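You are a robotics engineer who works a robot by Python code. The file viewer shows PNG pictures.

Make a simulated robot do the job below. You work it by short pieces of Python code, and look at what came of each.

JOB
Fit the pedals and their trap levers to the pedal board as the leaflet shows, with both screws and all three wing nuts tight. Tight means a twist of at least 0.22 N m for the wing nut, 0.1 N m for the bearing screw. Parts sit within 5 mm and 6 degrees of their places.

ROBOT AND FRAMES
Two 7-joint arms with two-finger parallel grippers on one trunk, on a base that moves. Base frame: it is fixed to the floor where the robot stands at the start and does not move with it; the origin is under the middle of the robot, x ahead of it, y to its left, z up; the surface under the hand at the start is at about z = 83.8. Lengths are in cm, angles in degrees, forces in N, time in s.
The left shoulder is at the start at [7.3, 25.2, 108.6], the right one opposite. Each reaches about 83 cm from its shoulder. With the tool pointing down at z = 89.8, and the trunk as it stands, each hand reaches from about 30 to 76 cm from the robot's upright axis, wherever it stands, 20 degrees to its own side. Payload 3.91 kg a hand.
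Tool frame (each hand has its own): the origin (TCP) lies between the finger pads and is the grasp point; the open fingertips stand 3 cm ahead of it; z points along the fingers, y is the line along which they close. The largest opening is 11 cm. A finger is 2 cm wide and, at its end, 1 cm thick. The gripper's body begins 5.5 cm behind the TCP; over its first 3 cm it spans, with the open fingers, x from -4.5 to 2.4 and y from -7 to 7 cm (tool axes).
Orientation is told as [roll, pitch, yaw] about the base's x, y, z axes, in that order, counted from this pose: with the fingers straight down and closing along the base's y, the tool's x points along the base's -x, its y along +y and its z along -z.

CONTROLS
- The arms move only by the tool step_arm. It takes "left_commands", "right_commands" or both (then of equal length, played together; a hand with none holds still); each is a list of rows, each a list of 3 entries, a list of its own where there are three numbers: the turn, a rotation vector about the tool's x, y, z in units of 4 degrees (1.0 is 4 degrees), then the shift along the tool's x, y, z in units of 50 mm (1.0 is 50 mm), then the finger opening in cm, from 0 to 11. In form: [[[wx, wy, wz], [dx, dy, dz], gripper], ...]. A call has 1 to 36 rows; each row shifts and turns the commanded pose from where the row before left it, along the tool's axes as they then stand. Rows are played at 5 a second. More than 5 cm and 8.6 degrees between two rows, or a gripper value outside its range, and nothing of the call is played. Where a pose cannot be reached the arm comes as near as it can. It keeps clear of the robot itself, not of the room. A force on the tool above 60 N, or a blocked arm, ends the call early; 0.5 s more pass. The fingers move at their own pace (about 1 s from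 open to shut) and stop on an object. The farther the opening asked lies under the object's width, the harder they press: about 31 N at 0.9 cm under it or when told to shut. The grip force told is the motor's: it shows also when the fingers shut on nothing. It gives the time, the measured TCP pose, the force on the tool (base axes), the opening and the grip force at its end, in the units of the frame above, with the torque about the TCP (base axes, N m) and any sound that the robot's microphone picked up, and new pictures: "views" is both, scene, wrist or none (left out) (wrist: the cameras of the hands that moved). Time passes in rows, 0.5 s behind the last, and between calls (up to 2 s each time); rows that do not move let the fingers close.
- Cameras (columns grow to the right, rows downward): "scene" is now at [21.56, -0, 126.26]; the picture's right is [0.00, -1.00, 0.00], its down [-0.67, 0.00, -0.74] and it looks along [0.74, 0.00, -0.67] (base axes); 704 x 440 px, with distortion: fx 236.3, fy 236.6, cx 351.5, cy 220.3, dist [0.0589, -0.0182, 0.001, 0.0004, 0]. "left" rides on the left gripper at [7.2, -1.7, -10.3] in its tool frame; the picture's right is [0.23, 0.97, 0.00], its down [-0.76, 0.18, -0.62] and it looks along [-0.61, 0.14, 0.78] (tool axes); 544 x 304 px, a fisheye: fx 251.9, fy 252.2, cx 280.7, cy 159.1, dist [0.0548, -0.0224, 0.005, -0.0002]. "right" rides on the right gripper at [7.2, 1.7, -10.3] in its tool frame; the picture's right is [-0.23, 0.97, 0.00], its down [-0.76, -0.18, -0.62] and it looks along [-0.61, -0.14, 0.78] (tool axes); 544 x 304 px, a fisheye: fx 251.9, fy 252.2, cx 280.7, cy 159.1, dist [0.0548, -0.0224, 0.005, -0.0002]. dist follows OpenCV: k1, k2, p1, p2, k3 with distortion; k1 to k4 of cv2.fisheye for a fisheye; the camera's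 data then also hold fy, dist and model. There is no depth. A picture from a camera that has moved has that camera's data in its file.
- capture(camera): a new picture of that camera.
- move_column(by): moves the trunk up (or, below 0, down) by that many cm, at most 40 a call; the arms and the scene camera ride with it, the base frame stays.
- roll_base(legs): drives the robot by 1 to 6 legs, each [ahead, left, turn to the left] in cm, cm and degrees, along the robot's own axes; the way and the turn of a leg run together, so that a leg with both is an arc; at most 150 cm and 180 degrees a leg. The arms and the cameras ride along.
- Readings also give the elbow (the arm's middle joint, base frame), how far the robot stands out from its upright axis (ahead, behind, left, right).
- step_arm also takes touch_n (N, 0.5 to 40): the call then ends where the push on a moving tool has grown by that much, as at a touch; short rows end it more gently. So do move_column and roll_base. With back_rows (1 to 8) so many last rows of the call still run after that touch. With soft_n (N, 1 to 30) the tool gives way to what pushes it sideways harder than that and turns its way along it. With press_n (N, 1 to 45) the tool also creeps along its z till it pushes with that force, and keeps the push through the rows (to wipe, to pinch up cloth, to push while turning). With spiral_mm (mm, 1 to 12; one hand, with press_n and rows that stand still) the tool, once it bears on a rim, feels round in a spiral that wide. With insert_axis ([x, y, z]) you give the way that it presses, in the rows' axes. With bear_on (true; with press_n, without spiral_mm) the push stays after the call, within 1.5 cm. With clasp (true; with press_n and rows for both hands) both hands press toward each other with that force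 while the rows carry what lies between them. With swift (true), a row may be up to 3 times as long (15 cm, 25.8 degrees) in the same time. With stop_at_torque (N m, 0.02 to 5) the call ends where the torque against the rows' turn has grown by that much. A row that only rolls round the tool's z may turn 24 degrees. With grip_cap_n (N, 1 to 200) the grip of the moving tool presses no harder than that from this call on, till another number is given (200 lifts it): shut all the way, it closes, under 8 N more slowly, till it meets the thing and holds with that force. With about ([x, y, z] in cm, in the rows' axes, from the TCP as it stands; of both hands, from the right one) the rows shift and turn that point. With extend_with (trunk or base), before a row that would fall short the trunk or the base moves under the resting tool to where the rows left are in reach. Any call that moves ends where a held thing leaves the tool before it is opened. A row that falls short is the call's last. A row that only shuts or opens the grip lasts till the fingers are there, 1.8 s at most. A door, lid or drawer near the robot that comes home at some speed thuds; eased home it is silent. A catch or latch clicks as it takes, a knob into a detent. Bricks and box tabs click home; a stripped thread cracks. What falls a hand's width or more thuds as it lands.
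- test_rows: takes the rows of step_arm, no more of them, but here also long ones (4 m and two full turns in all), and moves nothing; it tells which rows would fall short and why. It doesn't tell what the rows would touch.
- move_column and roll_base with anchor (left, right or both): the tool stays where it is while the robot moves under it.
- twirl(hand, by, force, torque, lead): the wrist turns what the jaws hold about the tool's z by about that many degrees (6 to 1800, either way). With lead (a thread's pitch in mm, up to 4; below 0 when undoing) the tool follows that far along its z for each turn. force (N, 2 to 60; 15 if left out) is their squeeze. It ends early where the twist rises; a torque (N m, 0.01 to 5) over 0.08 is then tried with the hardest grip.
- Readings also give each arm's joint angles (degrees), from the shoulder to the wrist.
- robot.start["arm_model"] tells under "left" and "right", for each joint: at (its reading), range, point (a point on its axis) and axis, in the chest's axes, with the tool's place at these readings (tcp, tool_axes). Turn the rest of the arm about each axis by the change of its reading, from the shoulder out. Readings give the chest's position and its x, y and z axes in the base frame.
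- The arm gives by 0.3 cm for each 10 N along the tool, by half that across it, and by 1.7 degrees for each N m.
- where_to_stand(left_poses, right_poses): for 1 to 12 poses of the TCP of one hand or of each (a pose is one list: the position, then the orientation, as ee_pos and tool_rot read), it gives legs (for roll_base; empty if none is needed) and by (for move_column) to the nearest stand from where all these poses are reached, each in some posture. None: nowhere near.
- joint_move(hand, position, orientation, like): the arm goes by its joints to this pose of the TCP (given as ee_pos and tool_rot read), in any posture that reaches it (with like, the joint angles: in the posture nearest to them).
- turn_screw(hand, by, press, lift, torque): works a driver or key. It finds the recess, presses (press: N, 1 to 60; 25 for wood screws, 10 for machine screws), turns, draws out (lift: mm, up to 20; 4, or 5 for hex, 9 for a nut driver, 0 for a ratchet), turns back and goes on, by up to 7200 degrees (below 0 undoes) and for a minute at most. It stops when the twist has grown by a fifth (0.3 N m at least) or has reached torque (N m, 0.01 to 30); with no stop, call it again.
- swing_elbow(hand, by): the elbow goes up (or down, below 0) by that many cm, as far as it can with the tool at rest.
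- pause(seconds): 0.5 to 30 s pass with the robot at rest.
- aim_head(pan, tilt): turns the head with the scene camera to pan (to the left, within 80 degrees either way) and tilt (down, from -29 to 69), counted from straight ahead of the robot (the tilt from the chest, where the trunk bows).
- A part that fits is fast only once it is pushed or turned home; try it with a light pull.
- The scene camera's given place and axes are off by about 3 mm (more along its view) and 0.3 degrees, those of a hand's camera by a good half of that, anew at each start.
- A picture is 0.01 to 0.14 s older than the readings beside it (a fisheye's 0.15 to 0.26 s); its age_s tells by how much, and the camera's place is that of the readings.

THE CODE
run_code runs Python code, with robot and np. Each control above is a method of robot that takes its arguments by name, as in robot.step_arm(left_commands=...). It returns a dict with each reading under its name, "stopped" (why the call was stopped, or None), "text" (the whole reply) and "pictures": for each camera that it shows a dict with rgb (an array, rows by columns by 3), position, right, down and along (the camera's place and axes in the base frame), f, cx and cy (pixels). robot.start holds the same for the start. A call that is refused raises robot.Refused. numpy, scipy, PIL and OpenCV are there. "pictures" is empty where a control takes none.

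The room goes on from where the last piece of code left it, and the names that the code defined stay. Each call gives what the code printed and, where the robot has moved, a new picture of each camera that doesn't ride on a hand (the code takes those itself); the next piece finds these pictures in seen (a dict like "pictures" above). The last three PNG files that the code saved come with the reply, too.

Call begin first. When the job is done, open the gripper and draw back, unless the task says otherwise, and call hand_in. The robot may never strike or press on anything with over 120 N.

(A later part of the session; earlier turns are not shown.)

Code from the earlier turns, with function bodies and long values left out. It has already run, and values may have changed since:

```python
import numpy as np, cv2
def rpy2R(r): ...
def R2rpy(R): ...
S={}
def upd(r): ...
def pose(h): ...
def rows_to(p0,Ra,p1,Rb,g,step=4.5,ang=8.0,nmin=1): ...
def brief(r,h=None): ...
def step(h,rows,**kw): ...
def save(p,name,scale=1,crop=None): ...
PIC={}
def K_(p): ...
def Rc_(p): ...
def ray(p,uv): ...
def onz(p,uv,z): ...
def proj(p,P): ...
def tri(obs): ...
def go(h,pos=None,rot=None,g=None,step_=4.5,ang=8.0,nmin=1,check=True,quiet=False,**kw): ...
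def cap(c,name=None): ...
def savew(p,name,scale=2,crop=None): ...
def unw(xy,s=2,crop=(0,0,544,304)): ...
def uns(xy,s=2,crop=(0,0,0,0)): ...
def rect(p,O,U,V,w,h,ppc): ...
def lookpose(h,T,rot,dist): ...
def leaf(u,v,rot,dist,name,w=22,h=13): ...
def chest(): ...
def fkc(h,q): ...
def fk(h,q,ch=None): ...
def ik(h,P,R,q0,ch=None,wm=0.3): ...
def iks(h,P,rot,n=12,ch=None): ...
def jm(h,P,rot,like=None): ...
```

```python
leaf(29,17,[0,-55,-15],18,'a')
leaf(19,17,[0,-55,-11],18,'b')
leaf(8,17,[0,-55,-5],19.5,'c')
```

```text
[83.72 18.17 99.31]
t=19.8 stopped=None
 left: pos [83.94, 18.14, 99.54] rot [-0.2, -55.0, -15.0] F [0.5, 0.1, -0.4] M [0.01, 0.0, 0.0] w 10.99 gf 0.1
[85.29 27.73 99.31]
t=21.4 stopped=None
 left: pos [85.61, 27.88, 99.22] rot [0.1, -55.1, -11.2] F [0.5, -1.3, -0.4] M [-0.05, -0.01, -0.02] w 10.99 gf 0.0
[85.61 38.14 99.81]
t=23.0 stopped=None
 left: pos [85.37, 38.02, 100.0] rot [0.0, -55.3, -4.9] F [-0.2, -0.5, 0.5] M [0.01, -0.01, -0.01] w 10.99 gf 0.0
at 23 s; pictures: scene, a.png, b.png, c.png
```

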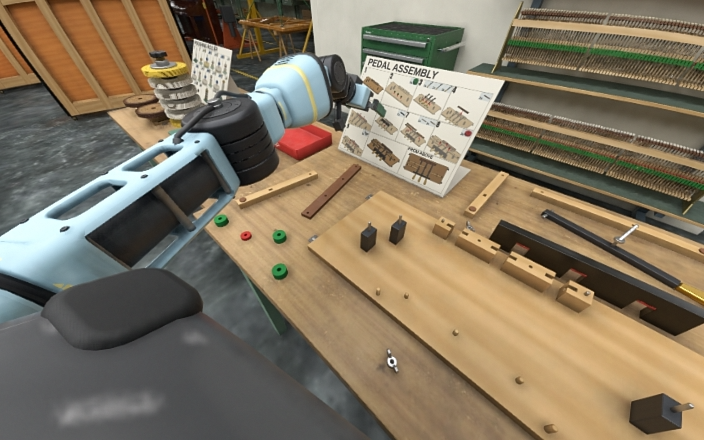

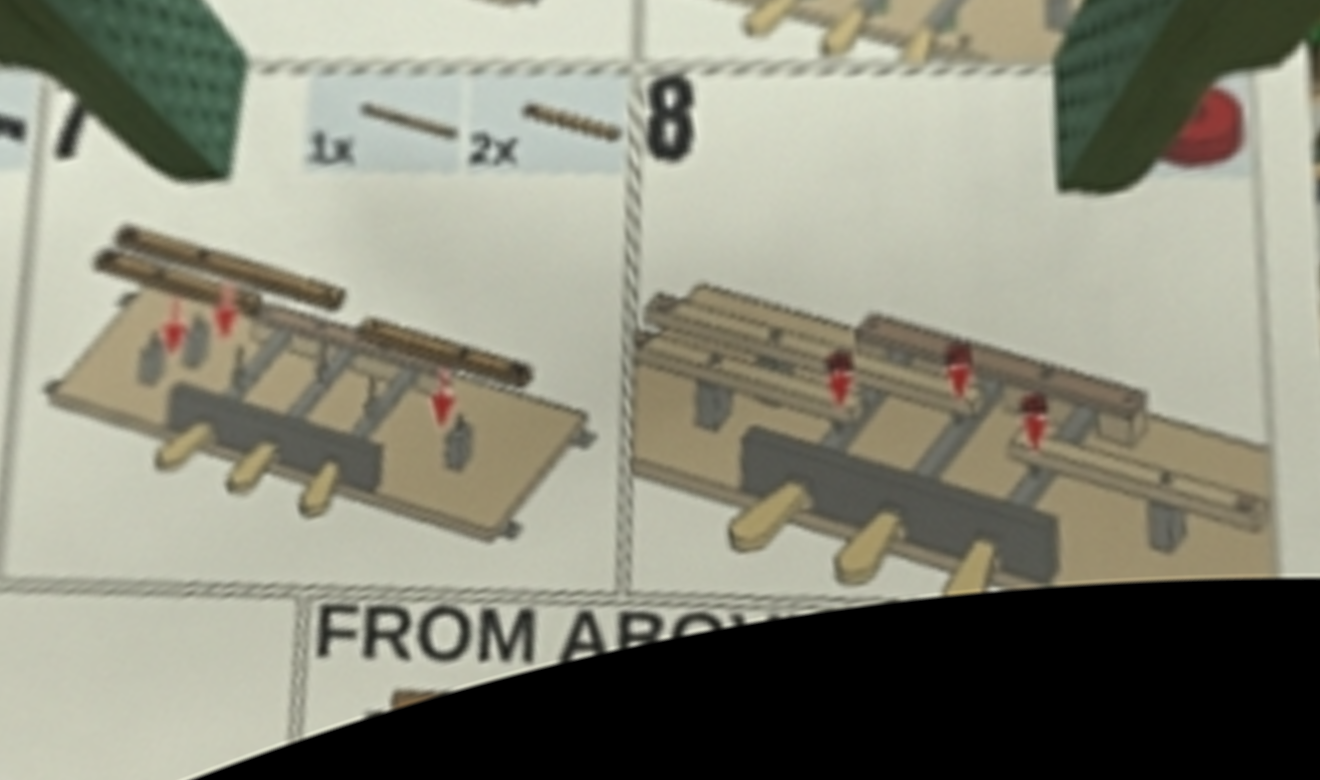

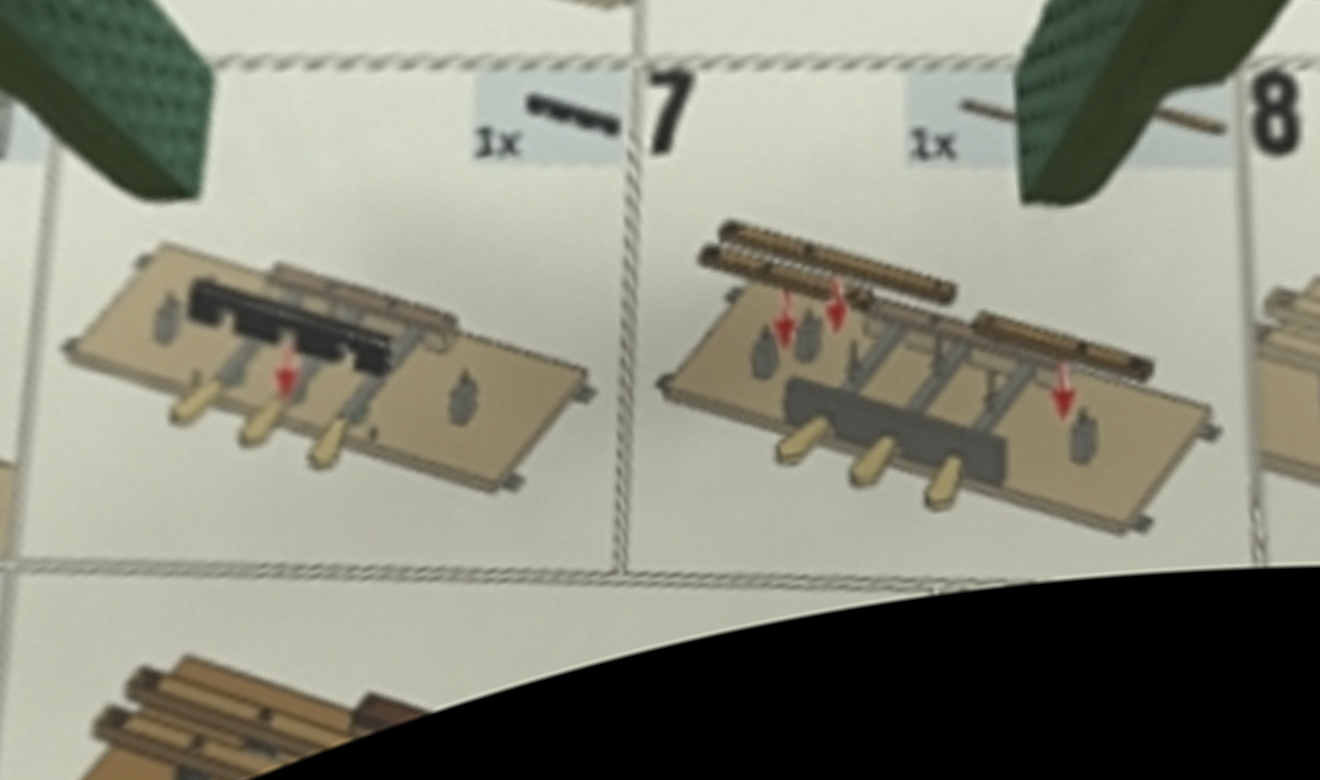

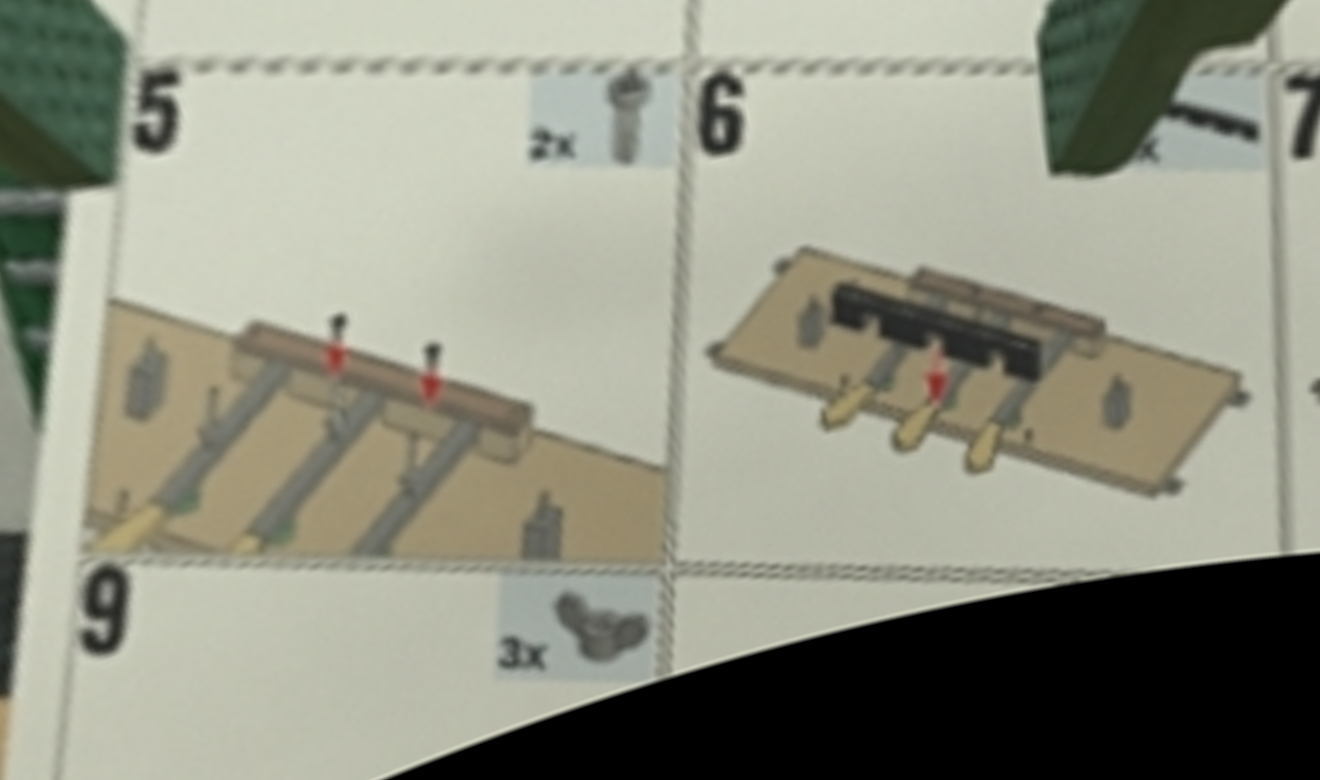

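```python
leaf(7,25.5,[0,-42,-7],19,'a')
leaf(17,25.5,[0,-42,-11],18,'b')
leaf(30,25.5,[0,-42,-13],17.5,'c',w=18,h=11)
```

```text
[84.59 39.66 92.82]
NOT MOVED: left hand would fall short: row 1, 2 (row 1: the arm is stretched; short by 3.3 cm and 6.0 degrees; no clear posture reaches the last pose from here; it does with the base 10.0 cm ahead and 0.0 to the left; with extend_with the robot looks for a place from which the rows are in reach)
[83.83 29.97 92.29]
NOT MOVED: left hand would fall short: row 3 (row 3: the arm is stretched; short by 0.8 cm and 1.0 degrees; the last pose is in reach with the trunk moved by -5.0 cm; with extend_with the robot looks for a place from which the rows are in reach)
[82.12 17.19 92.03]
t=25.1 stopped=None
 left: pos [82.44, 17.19, 92.19] rot [0.2, -41.6, -12.6] F [-0.3, 0.1, 1.0] M [-0.01, 0.02, -0.02] w 10.99 gf 0.1
at 26 s; pictures: scene, c.png
```

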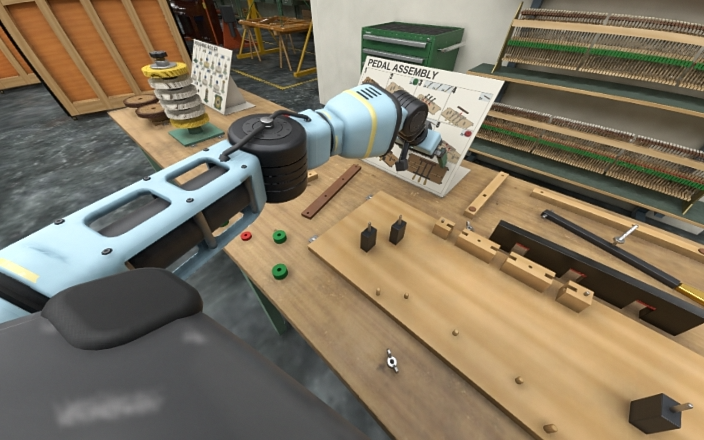

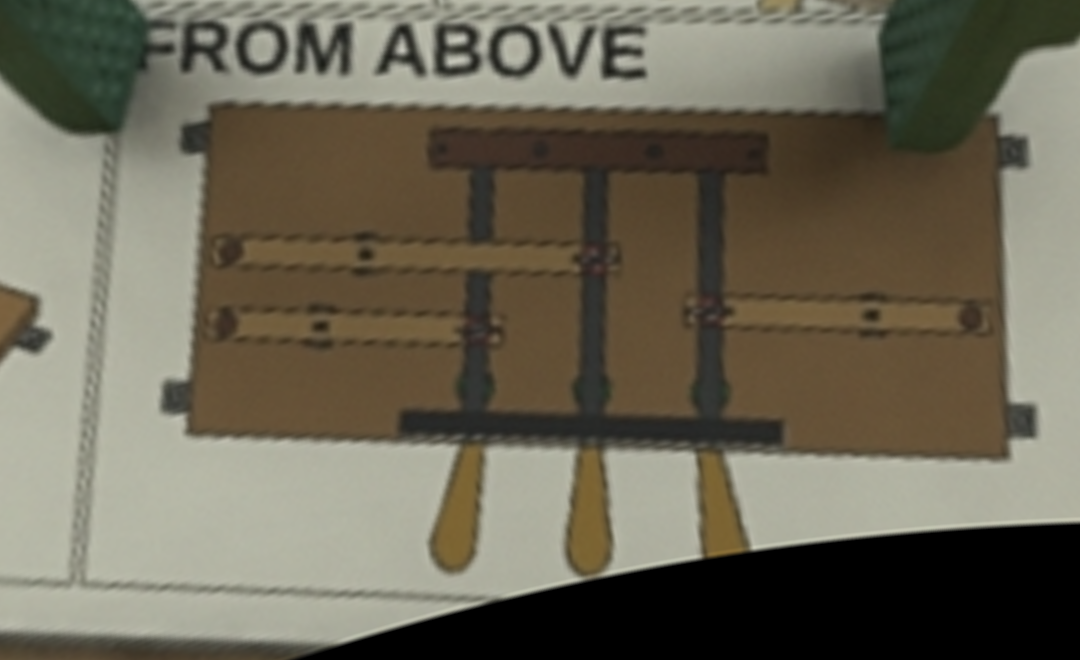

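```python
leaf(17,25,[0,-46,-11],19,'b')
leaf(7,25,[0,-48,-3],21,'a')
go('left',[62,30,105],[0,-30,-11])
```

```text
[82.69 30.12 93.01]
t=26.9 stopped=None
 left: pos [82.83, 30.32, 92.6] rot [-0.1, -46.3, -11.2] F [-0.4, -0.4, -0.1] M [-0.03, -0.05, -0.01] w 10.99 gf 0.1
[82.21 39.34 93.74]
t=28.5 stopped=None
 left: pos [82.15, 39.21, 93.84] rot [-0.4, -48.0, -3.1] F [-0.6, -0.2, 0.1] M [-0.01, -0.02, 0.01] w 10.99 gf 0.2
t=30.6 stopped=None
 left: pos [61.91, 29.8, 104.88] rot [0.2, -30.1, -10.5] F [-0.1, 0.6, -0.8] M [-0.03, 0.0, 0.0] w 10.99 gf 0.1
at 31 s; pictures: scene, b.png, a.png
```

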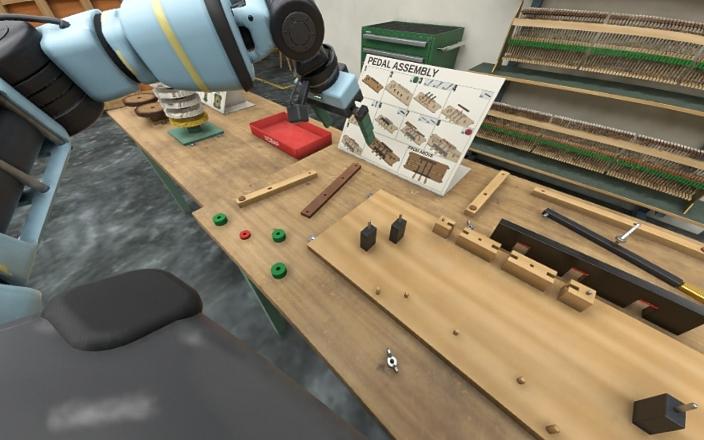

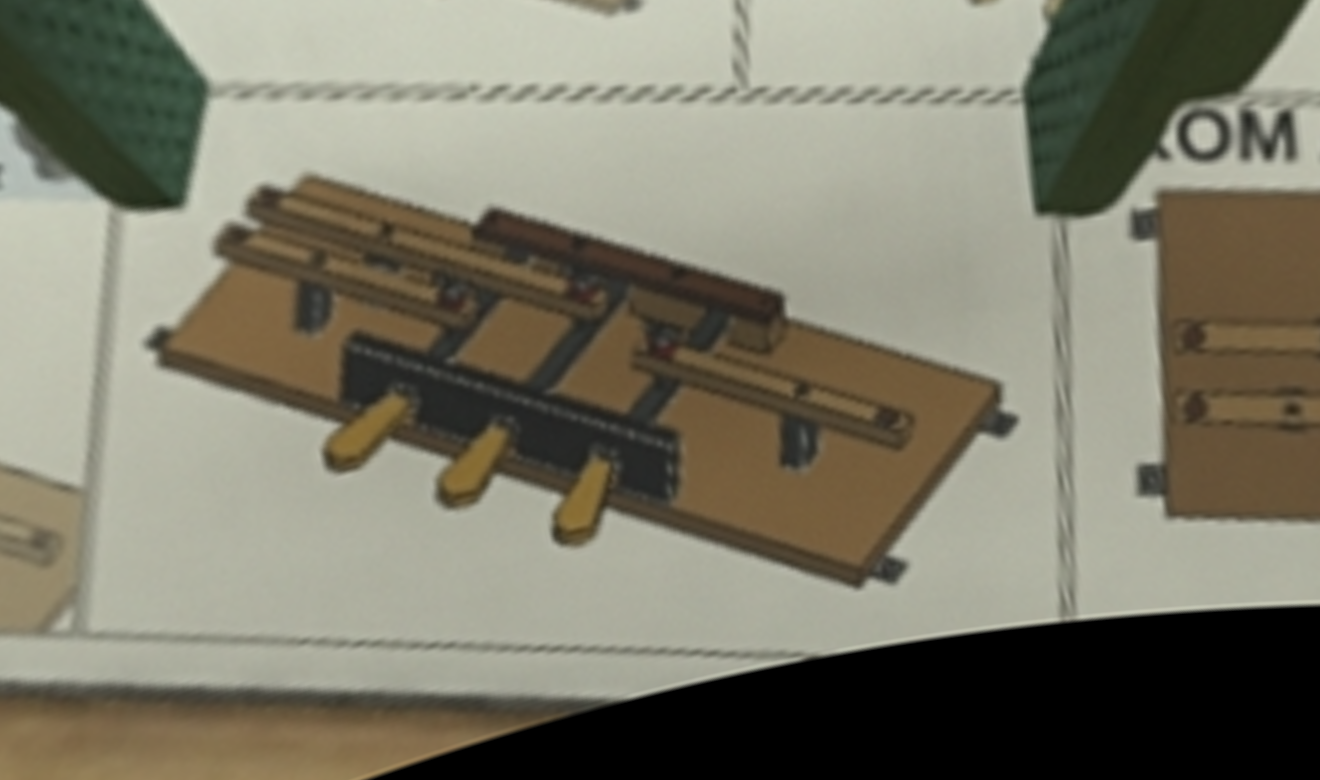

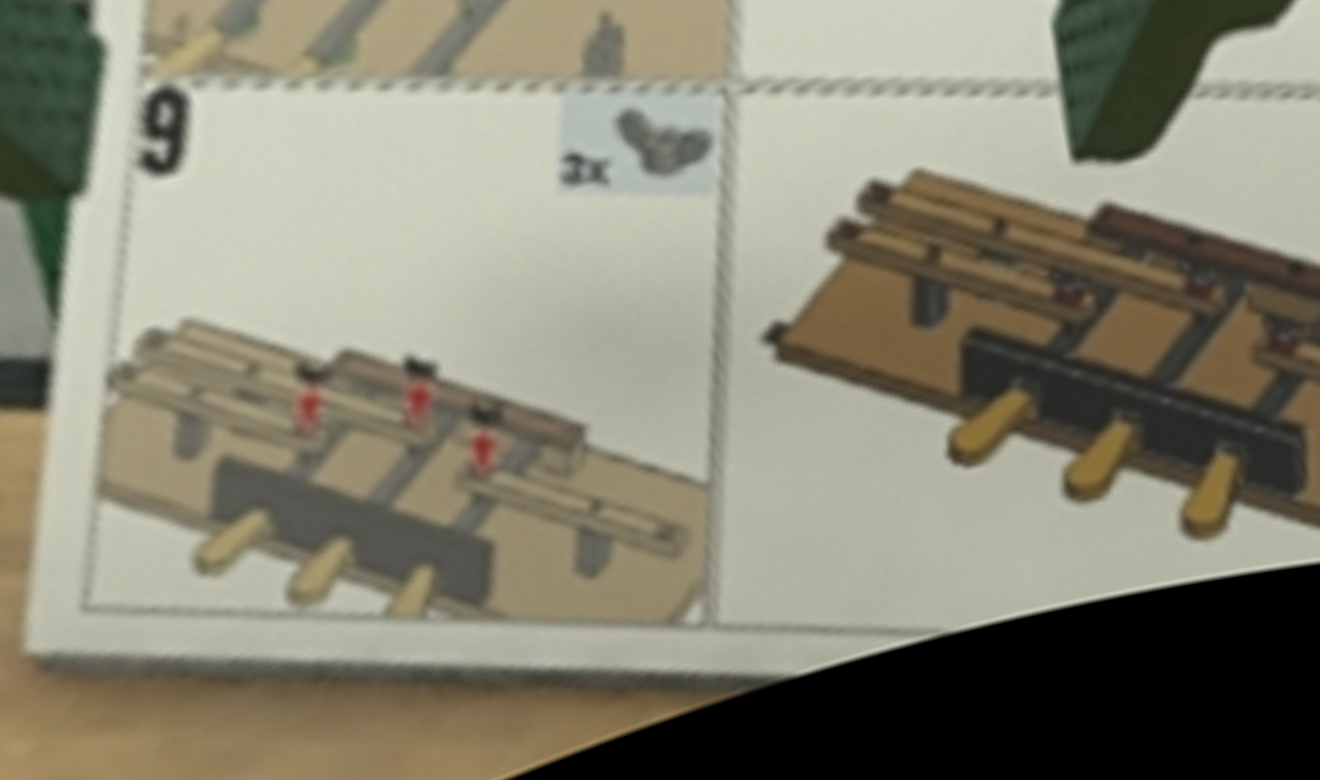

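```python
def ortho(p,x0,x1,y0,y1,z,ppc):
    # top view: up = +x, left = +y
    return rect(p,[x1,y1,z],[0,-1,0],[-1,0,0],y1-y0,x1-x0,ppc)
def snap(h,name,wait=0.5):
    if wait: upd(robot.pause(seconds=wait))
    p=cap(h,name); p['tcp']=pose(h); return p
upd(robot.aim_head(pan=-10,tilt=50))
go('left',[50,36,108],[0,0,-12])
go('right',[30,-36,102],[0,0,-12]); print(S['right_joint angles'],S['right_elbow'])
savew(snap('right','r1'),'a',2.5)
```

```text
t=33.3 stopped=None
 left: pos [50.31, 36.16, 108.2] rot [-0.2, -0.1, -12.1] F [-0.4, 0.6, -0.3] M [-0.01, 0.0, 0.03] w 10.99 gf 0.0
t=34.5 stopped=None
 right: pos [30.04, -36.14, 102.33] rot [0.1, -0.4, -11.9] F [0.4, -0.3, 0.1] M [-0.02, 0.0, 0.03] w 11.0 gf 0.0
[146.8, 87.6, -87.2, 139.3, -66.9, 107.4, -112.8] [10.93, -58.21, 110.97]
at 35 s; pictures: scene, a.png
```

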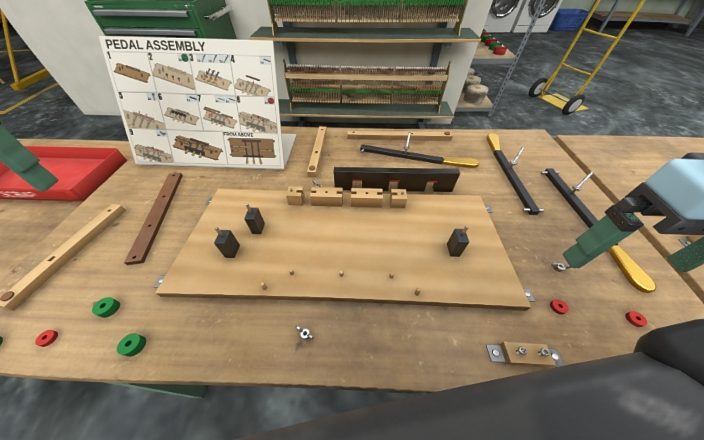

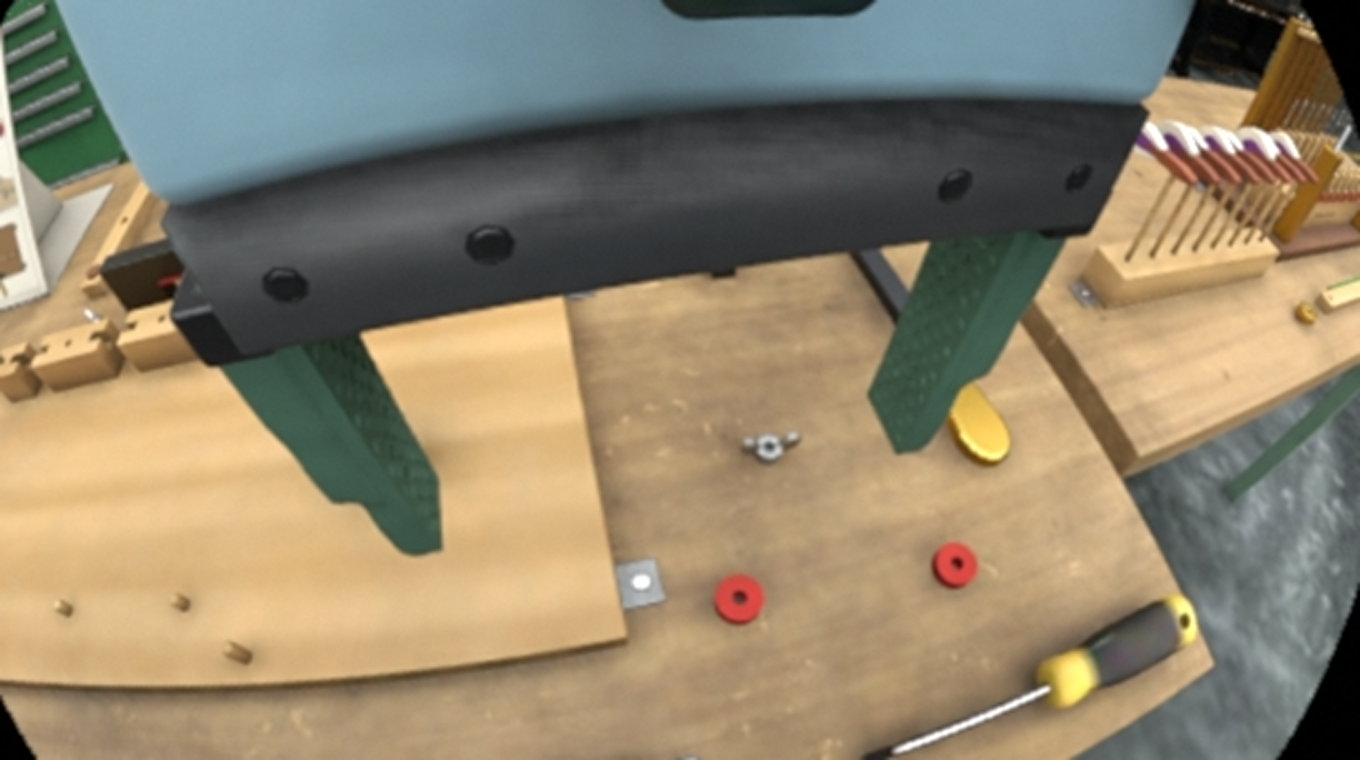

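```python
print(S['stands out'], S.get("right joints allow a turn about the tool's z of"))
r=go('right',[27,-38,102],[0,-30,85]); print(S['right_joint angles'],S['right_elbow'],S['stands out'])
if r: savew(snap('right','r2'),'a',2.5)
```

```text
[55.5, 30.6, 58.9, 65.1] [280.0, -60.0]
NOT MOVED: right hand would fall short: row 8, 9, 10, 11, 12, 13 (row 8: joint 1, 7 at its end (1 is at the shoulder); short by 0.3 cm and 7.0 degrees; another posture of the arm reaches the last pose; with extend_with the robot looks for a place from which the rows are in reach)
[146.9, 87.5, -87.2, 139.2, -66.8, 107.4, -112.8] [11.09, -58.3, 110.71] [55.5, 30.6, 58.9, 65.1]
at 35 s; pictures: scene
```

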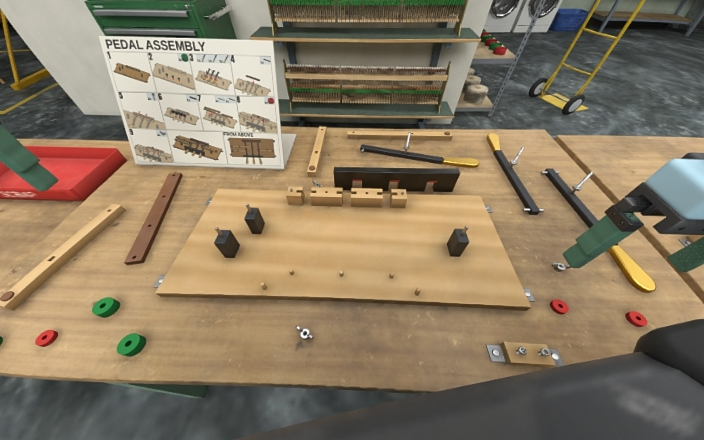

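```python
r=go('left',[38,42,104],[0,-25,-115]); print(S['left_joint angles'],S['left_elbow'],S['stands out'])
if r: savew(snap('left','l2'),'a',2.5)
```

```text
t=38.1 stopped=None
 left: pos [37.9, 41.94, 103.53] rot [0.0, -25.0, -115.3] F [-0.6, 0.2, 1.1] M [0.0, 0.01, 0.0] w 10.99 gf 0.1
[138.3, 83.8, -88.3, 105.9, 123.6, -106.9, -83.9] [13.46, 58.04, 110.92] [47.0, 30.6, 64.2, 65.1]
at 39 s; pictures: scene, a.png
```

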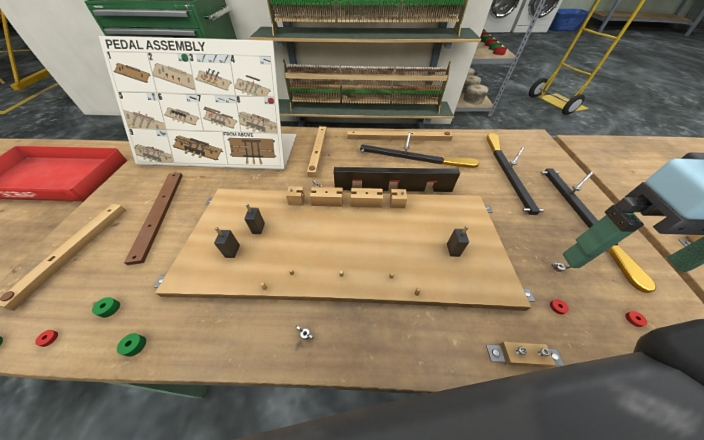

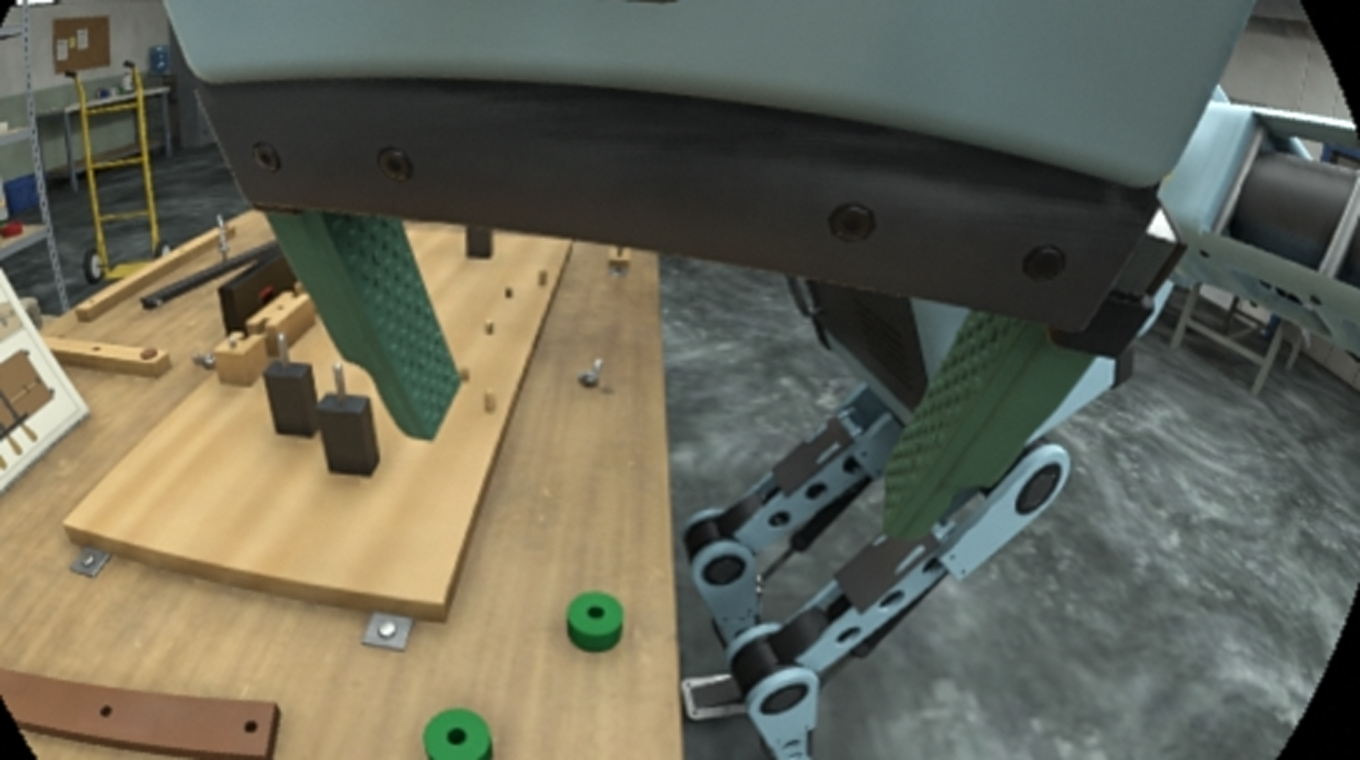

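```python
l2=PIC['l2']
def ony(p,uv,y):
    d=ray(p,uv)[0];o=p['position'];return o+d*(y-o[1])/d[1]
for xy,y in [((788,282),0),((828,348),0),((905,422),0),((732,660),11),((686,535),-11),((683,695),-11)]:
    print(xy,ony(l2,unw(xy,2.5),y))
for xy in [(660,260),(668,450),(683,750)]: print(onz(l2,unw(xy,2.5),82))
print(robot.where_to_stand(right_poses=[[86,-30,84,0,0,-102]])['text'])
print(robot.where_to_stand(right_poses=[[76,-33,84,0,0,-102]])['text'])
save(ortho(seen['scene'],10,105,-85,65,82,9),'a')
```

```text
(788, 282) [13.79  0.   90.61]
(828, 348) [ 7.58  0.   83.34]
(905, 422) [-5.97  0.   73.12]
(732, 660) [15.99 11.   47.53]
(686, 535) [ 15.84 -11.    48.02]
(683, 695) [ 10.77 -11.     5.06]
[ 18.32 -31.59  82.  ]
[28.6  14.42 82.  ]
[33.87 38.73 82.  ]
legs: [[22.5, 0.0, 0.0], [0.0, 0.0, 15.0]]
by: 10.0
legs: [[15.0, 7.5, 0.0], [0.0, 0.0, 15.0]]
by: 0.0
at 39 s; pictures: scene, a.png
```

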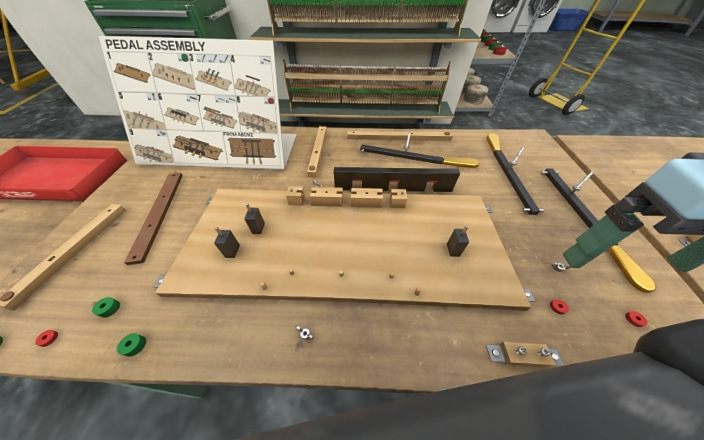

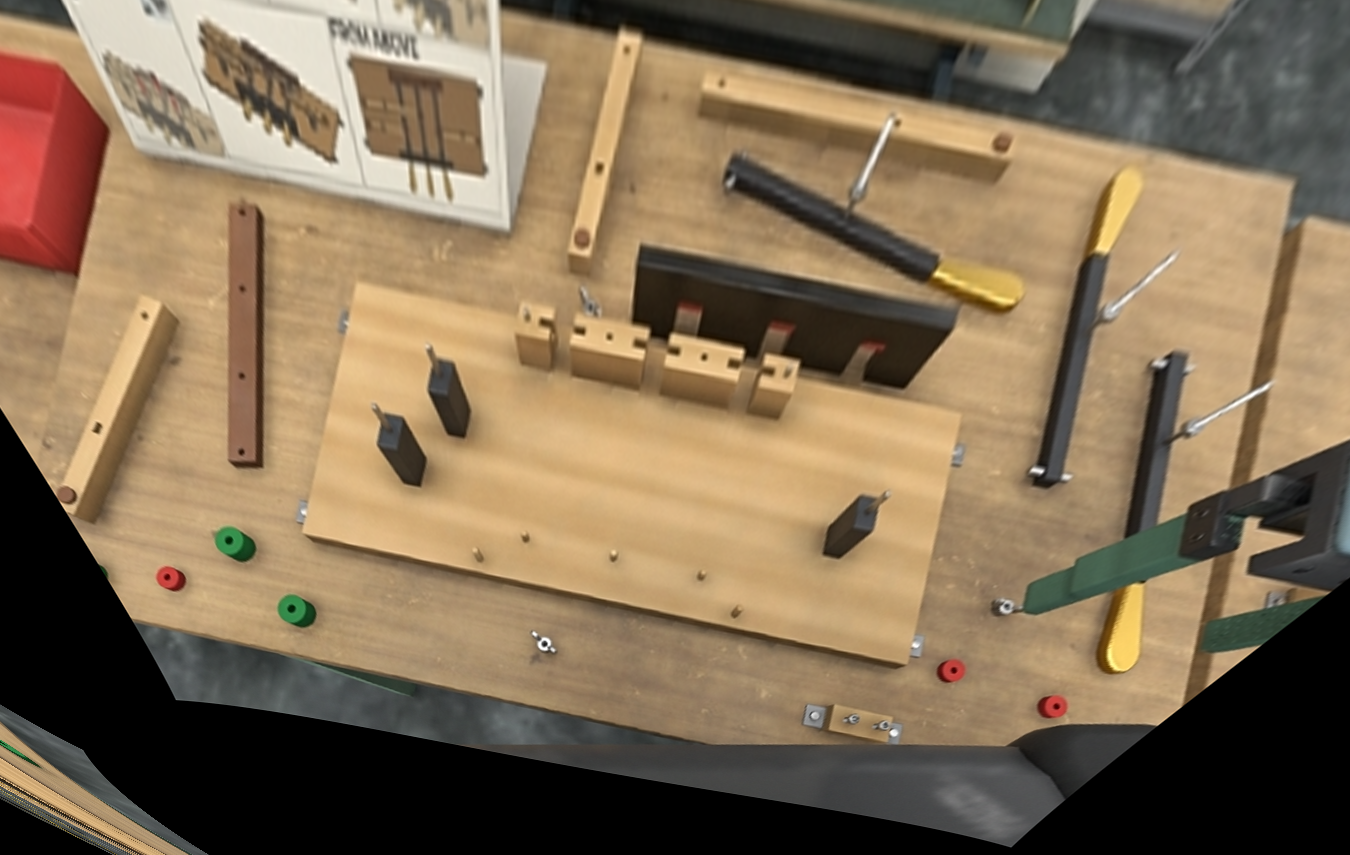

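```python
CAL={'left':[],'right':[]}
def snap(h,name=None,wait=0.8):
    r=upd(robot.pause(seconds=wait))
    p=robot.capture(camera=h)['pictures'][h]; p['tcp']=pose(h); p['h']=h
    if name: PIC[name]=p
    return p
T=np.array([42,38,82.5])
for rot,d in [([0,0,-115],25),([0,-10,-60],26),([0,5,-12],24),([0,-15,-12],30),([0,0,40],25),([0,5,85],25)]:
    P=lookpose('left',T,rot,d); P[2]=max(P[2],96)
    r=go('left',P,rot,quiet=True)
    if r is None: continue
    p=snap('left'); CAL['left'].append(p); print(S['left_ee_pos'],S['left_tool_rot'],S['left_joint angles'])
    P,R=p['tcp']; print('   cam in tool',R.T@(p['position']-P),(R.T@Rc_(p)).round(4).ravel())
im=[cv2.resize(p['rgb'][::-1,::-1],None,fx=1.25,fy=1.25,interpolation=cv2.INTER_CUBIC) for p in CAL['left']]
while len(im)%2: im.append(im[0]*0)
save(np.vstack([np.hstack(im[i:i+2]) for i in range(0,len(im),2)]),'a')
```

```text
[41.66, 37.6, 96.04] [0.0, 0.1, -115.4] [136.4, 76.4, -96.0, 120.4, 97.9, -96.2, -71.1]
   cam in tool [  7.4   -1.85 -10.17] [ 0.23 -0.76 -0.61  0.97  0.18  0.14  0.   -0.62  0.78]
[40.43, 39.96, 97.27] [-0.1, -9.9, -59.9] [137.7, 85.4, -94.3, 120.6, 101.9, -91.2, -23.6]
   cam in tool [  7.33  -1.53 -10.31] [ 0.23 -0.76 -0.61  0.97  0.18  0.14  0.   -0.62  0.78]
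[43.87, 37.42, 95.97] [0.1, 4.9, -12.0] [142.1, 70.1, -103.6, 112.9, 101.4, -97.4, 30.5]
   cam in tool [  7.33  -1.53 -10.18] [ 0.23 -0.76 -0.61  0.97  0.18  0.14 -0.   -0.62  0.78]
[36.22, 38.62, 100.23] [0.1, -14.8, -11.9] [148.7, 91.9, -94.7, 135.4, 98.0, -94.3, 32.5]
   cam in tool [  7.22  -1.67 -10.31] [ 0.23 -0.76 -0.61  0.97  0.18  0.14 -0.   -0.62  0.78]
[42.5, 37.94, 96.23] [-0.1, 0.2, 40.3] [138.7, 75.3, -98.9, 118.4, 98.2, -95.4, 83.3]
   cam in tool [  7.2   -1.64 -10.23] [ 0.22 -0.76 -0.61  0.97  0.18  0.14 -0.   -0.62  0.78]
[42.43, 39.63, 96.22] [-0.1, 4.9, 84.5] [138.1, 78.5, -99.0, 115.5, 100.8, -93.5, 121.9]
   cam in tool [  7.16  -1.71 -10.28] [ 0.23 -0.76 -0.61  0.97  0.18  0.14  0.   -0.62  0.78]
at 53 s; pictures: scene, a.png
```

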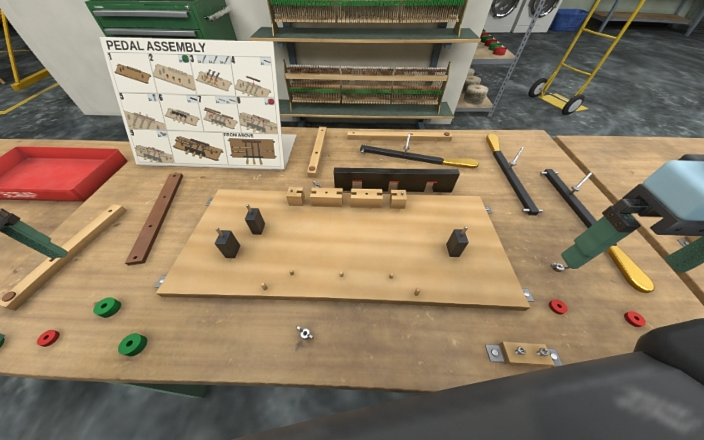

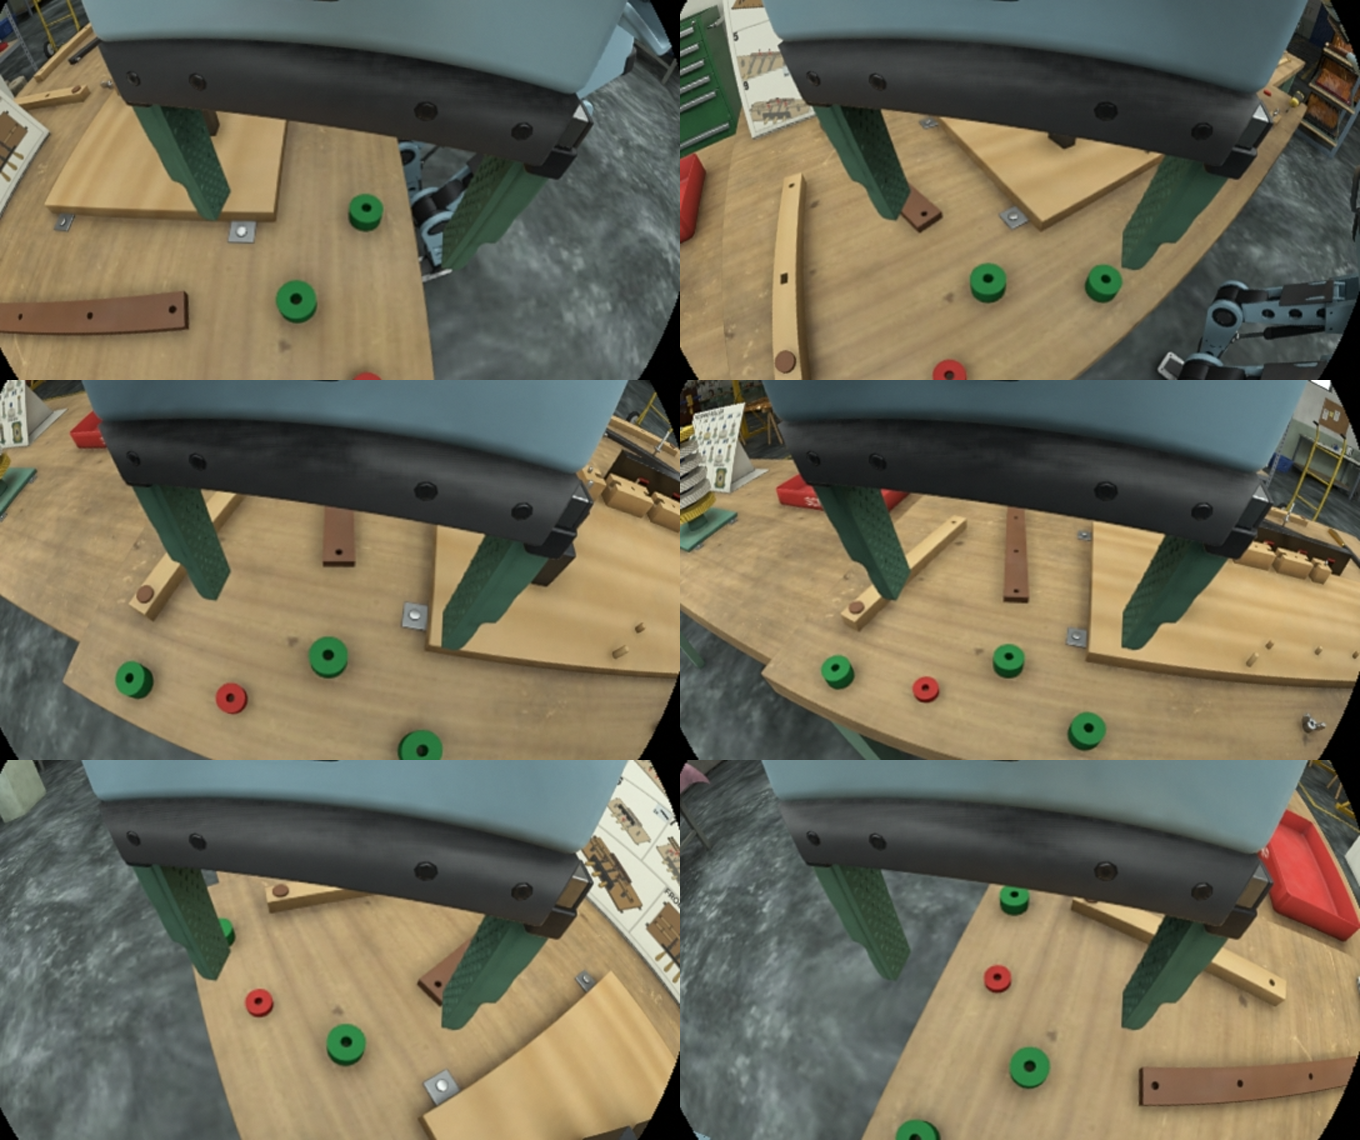

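```python
r=robot.capture(camera='left'); print(r.keys())
for i in range(6):
    r=upd(robot.pause(seconds=0.7)); p=robot.capture(camera='left')['pictures']['left']
    print(r['time_s'],r['left_ee_pos'],r['left_tool_rot'],r['robot x, y, heading'],r['chest position'],p['position'],r['right_ee_pos'])
for i in range(4):
    r=step('left',[[[0,0,0],[0,0,0],11]],views='wrist'); p=r['pictures']['left']; P,R=pose('left')
    print(r['time_s'],r['left_ee_pos'],r['left_tool_rot'],r['robot x, y, heading'],r['chest position'],p['position'],R.T@(p['position']-P))
```

```text
dict_keys(['stopped', 'text', 'taken', 'pictures'])
53.8 [42.43, 39.63, 96.22] [-0.1, 4.9, 84.5] [-0.07, 0.2, 0.2] [5.58, -0.07, 110.09] [ 43.52  33.24 107.08] [29.96, -36.17, 102.34]
54.5 [42.43, 39.63, 96.22] [-0.1, 4.9, 84.5] [-0.07, 0.2, 0.2] [5.58, -0.07, 110.09] [ 43.52  33.24 107.08] [29.96, -36.17, 102.34]
55.2 [42.43, 39.63, 96.22] [-0.1, 4.9, 84.5] [-0.07, 0.2, 0.2] [5.58, -0.07, 110.09] [ 43.52  33.24 107.08] [29.96, -36.17, 102.34]
55.9 [42.43, 39.63, 96.22] [-0.1, 4.9, 84.5] [-0.07, 0.2, 0.2] [5.58, -0.07, 110.09] [ 43.52  33.24 107.08] [29.96, -36.17, 102.34]
56.6 [42.43, 39.63, 96.22] [-0.1, 4.9, 84.5] [-0.07, 0.2, 0.2] [5.58, -0.07, 110.09] [ 43.52  33.24 107.08] [29.96, -36.17, 102.34]
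57.3 [42.43, 39.63, 96.22] [-0.1, 4.9, 84.5] [-0.07, 0.2, 0.2] [5.58, -0.07, 110.09] [ 43.52  33.24 107.08] [29.96, -36.17, 102.34]
57.5 [42.43, 39.63, 96.22] [-0.1, 4.9, 84.5] [-0.07, 0.2, 0.2] [5.58, -0.07, 110.09] [ 43.52  33.24 107.08] [  7.16  -1.72 -10.28]
57.8 [42.43, 39.63, 96.22] [-0.1, 4.9, 84.5] [-0.07, 0.2, 0.2] [5.58, -0.07, 110.09] [ 43.52  33.24 107.08] [  7.16  -1.72 -10.28]
58.1 [42.43, 39.63, 96.22] [-0.1, 4.9, 84.5] [-0.07, 0.2, 0.2] [5.58, -0.07, 110.09] [ 43.52  33.24 107.08] [  7.16  -1.72 -10.28]
58.4 [42.43, 39.63, 96.22] [-0.1, 4.9, 84.5] [-0.07, 0.2, 0.2] [5.58, -0.07, 110.09] [ 43.52  33.24 107.08] [  7.16  -1.72 -10.28]
at 58 s; pictures: scene
```

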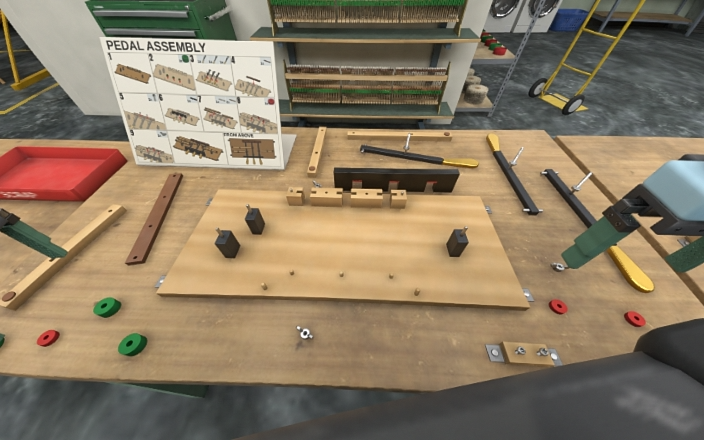

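```python
import time
def settle(h,maxn=10,verbose=False):
    last=None
    for i in range(maxn):
        r=upd(robot.pause(seconds=0.5)); cur=np.r_[r[h+'_ee_pos'],np.array(r[h+'_tool_rot'])*0.1]
        if verbose: print('   ',r['time_s'],r[h+'_ee_pos'],r[h+'_tool_rot'],r['chest position'])
        if last is not None and np.abs(cur-last).max()<0.005: break
        last=cur
    return r
def snap(h,name=None,verbose=False):
    settle(h,verbose=verbose)
    p=robot.capture(camera=h)['pictures'][h]; p['tcp']=pose(h); p['h']=h
    if name: PIC[name]=p
    return p
CAL['left']=[CAL['left'][-1]]
CAL['left'][0]=snap('left')
t0=time.time()
for k,(rot,d) in enumerate([([0,0,40],25),([0,-15,-12],30),([0,5,-12],24),([0,-10,-60],26),([0,0,-115],25)]):
    P=lookpose('left',T,rot,d); P[2]=max(P[2],96)
    r=go('left',P,rot,quiet=True)
    if r is None: continue
    print(P,rot,S['left_ee_pos'])
    p=snap('left',verbose=k<2); CAL['left'].append(p); print(S['left_ee_pos'],S['left_tool_rot'])
    P,R=p['tcp']; print('   cam in tool',R.T@(p['position']-P))
print(time.time()-t0)
```

```text
[42.54 38.06 96.19] [0, 0, 40] [42.51, 37.86, 96.05]
    61.6 [42.5, 37.84, 96.05] [0.0, -0.2, 40.3] [5.58, -0.07, 110.09]
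    62.1 [42.5, 37.84, 96.05] [0.0, -0.2, 40.3] [5.58, -0.07, 110.09]
[42.5, 37.84, 96.05] [0.0, -0.2, 40.3]
   cam in tool [  7.17  -1.69 -10.17]
[ 36.33  38.49 100.13] [0, -15, -12] [36.51, 38.74, 100.15]
    64.4 [36.53, 38.74, 100.14] [-0.2, -15.0, -12.1] [5.58, -0.07, 110.09]
    64.9 [36.53, 38.74, 100.13] [-0.2, -15.0, -12.1] [5.58, -0.07, 110.09]
    65.4 [36.53, 38.74, 100.14] [-0.2, -15.0, -12.1] [5.58, -0.07, 110.09]
    65.9 [36.53, 38.74, 100.14] [-0.2, -15.0, -12.1] [5.58, -0.07, 110.09]
[36.53, 38.74, 100.14] [-0.2, -15.0, -12.1]
   cam in tool [  7.27  -1.62 -10.18]
[43.74 37.41 96.  ] [0, 5, -12] [43.77, 37.07, 96.13]
[43.67, 37.05, 95.95] [0.0, 4.9, -12.0]
   cam in tool [  7.38  -1.56 -10.28]
[40.49 39.86 96.96] [0, -10, -60] [40.3, 40.17, 96.97]
[40.32, 40.16, 96.96] [0.2, -9.8, -60.0]
   cam in tool [  7.32  -1.56 -10.27]
[41.54 37.72 96.19] [0, 0, -115] [41.63, 37.87, 96.26]
[41.65, 37.87, 96.28] [0.0, -0.3, -115.0]
   cam in tool [  7.27  -1.79 -10.19]
11.09798288345337
at 76 s; pictures: scene
```

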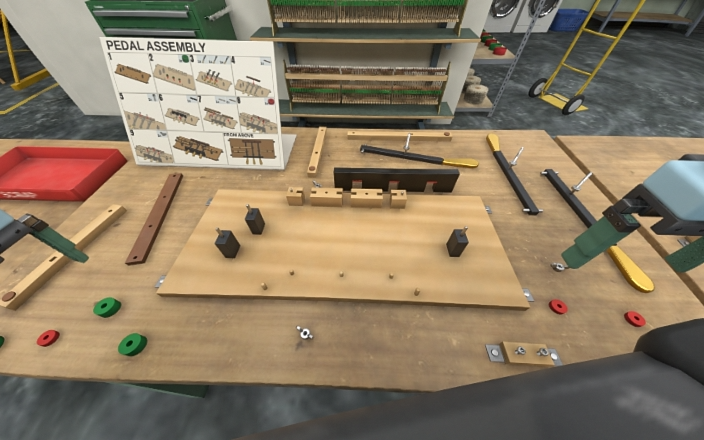

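```python
def patch(p,C,size=5,ppc=40,yaw=0):
    c,s=np.cos(np.radians(yaw)),np.sin(np.radians(yaw))
    ex=np.array([c,s,0]);ey=np.array([-s,c,0])
    return rect(p,np.array(C)+size/2*(ex+ey),-ey,-ex,size,size,ppc)
def p2w(C,xy,size=5,ppc=40,yaw=0):
    c,s=np.cos(np.radians(yaw)),np.sin(np.radians(yaw))
    ex=np.array([c,s,0]);ey=np.array([-s,c,0])
    return np.array(C)+size/2*(ex+ey)-ey*(xy[0]+.5)/ppc-ex*(xy[1]+.5)/ppc
def grid(ims,n):
    ims=list(ims)
    while len(ims)%n: ims.append(ims[0]*0)
    return np.vstack([np.hstack(ims[i:i+n]) for i in range(0,len(ims),n)])
C=CAL['left']
# order: yaw85,40,-12(-15),-12(5),-60,-115
def u125(xy,ox,oy): return unw((xy[0]-ox,xy[1]-oy),1.25)
FE={}
FE['g2']=tri([(C[0],u125((1030,1066),680,760)),(C[3],u125((328,655),0,380)),(C[5],u125((296,298),0,0))])[0]
FE['g3']=tri([(C[4],u125((1105,279),680,0)),(C[3],u125((421,750),0,380)),(C[5],u125((366,208),0,0))])[0]
FE['g1']=tri([(C[0],u125((1014,895),680,760)),(C[3],u125((131,679),0,380))])[0]
FE['r1']=tri([(C[0],u125((996,977),680,760)),(C[3],u125((230,698),0,380))])[0]
FE['c1']=tri([(C[0],u125((1155,1086),680,760)),(C[3],u125((339,552),0,380)),(C[5],u125((172,310),0,0))])[0]
FE['c2']=tri([(C[0],u125((1240,1083),680,760)),(C[5],u125((90,316),0,0))])[0]
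print(FE)
save(grid([patch(p,FE[k]) for k in FE for p in C],6),'a')
```

```text
{'g2': array([43.98, 37.73, 83.74]), 'g3': array([36.73, 30.84, 82.97]), 'g1': array([40.83, 53.85, 83.68]), 'r1': array([40.42, 44.9 , 83.39]), 'c1': array([54.09, 36.99, 82.74]), 'c2': array([62.25, 37.23, 82.92])}
at 76 s; pictures: a.png
```

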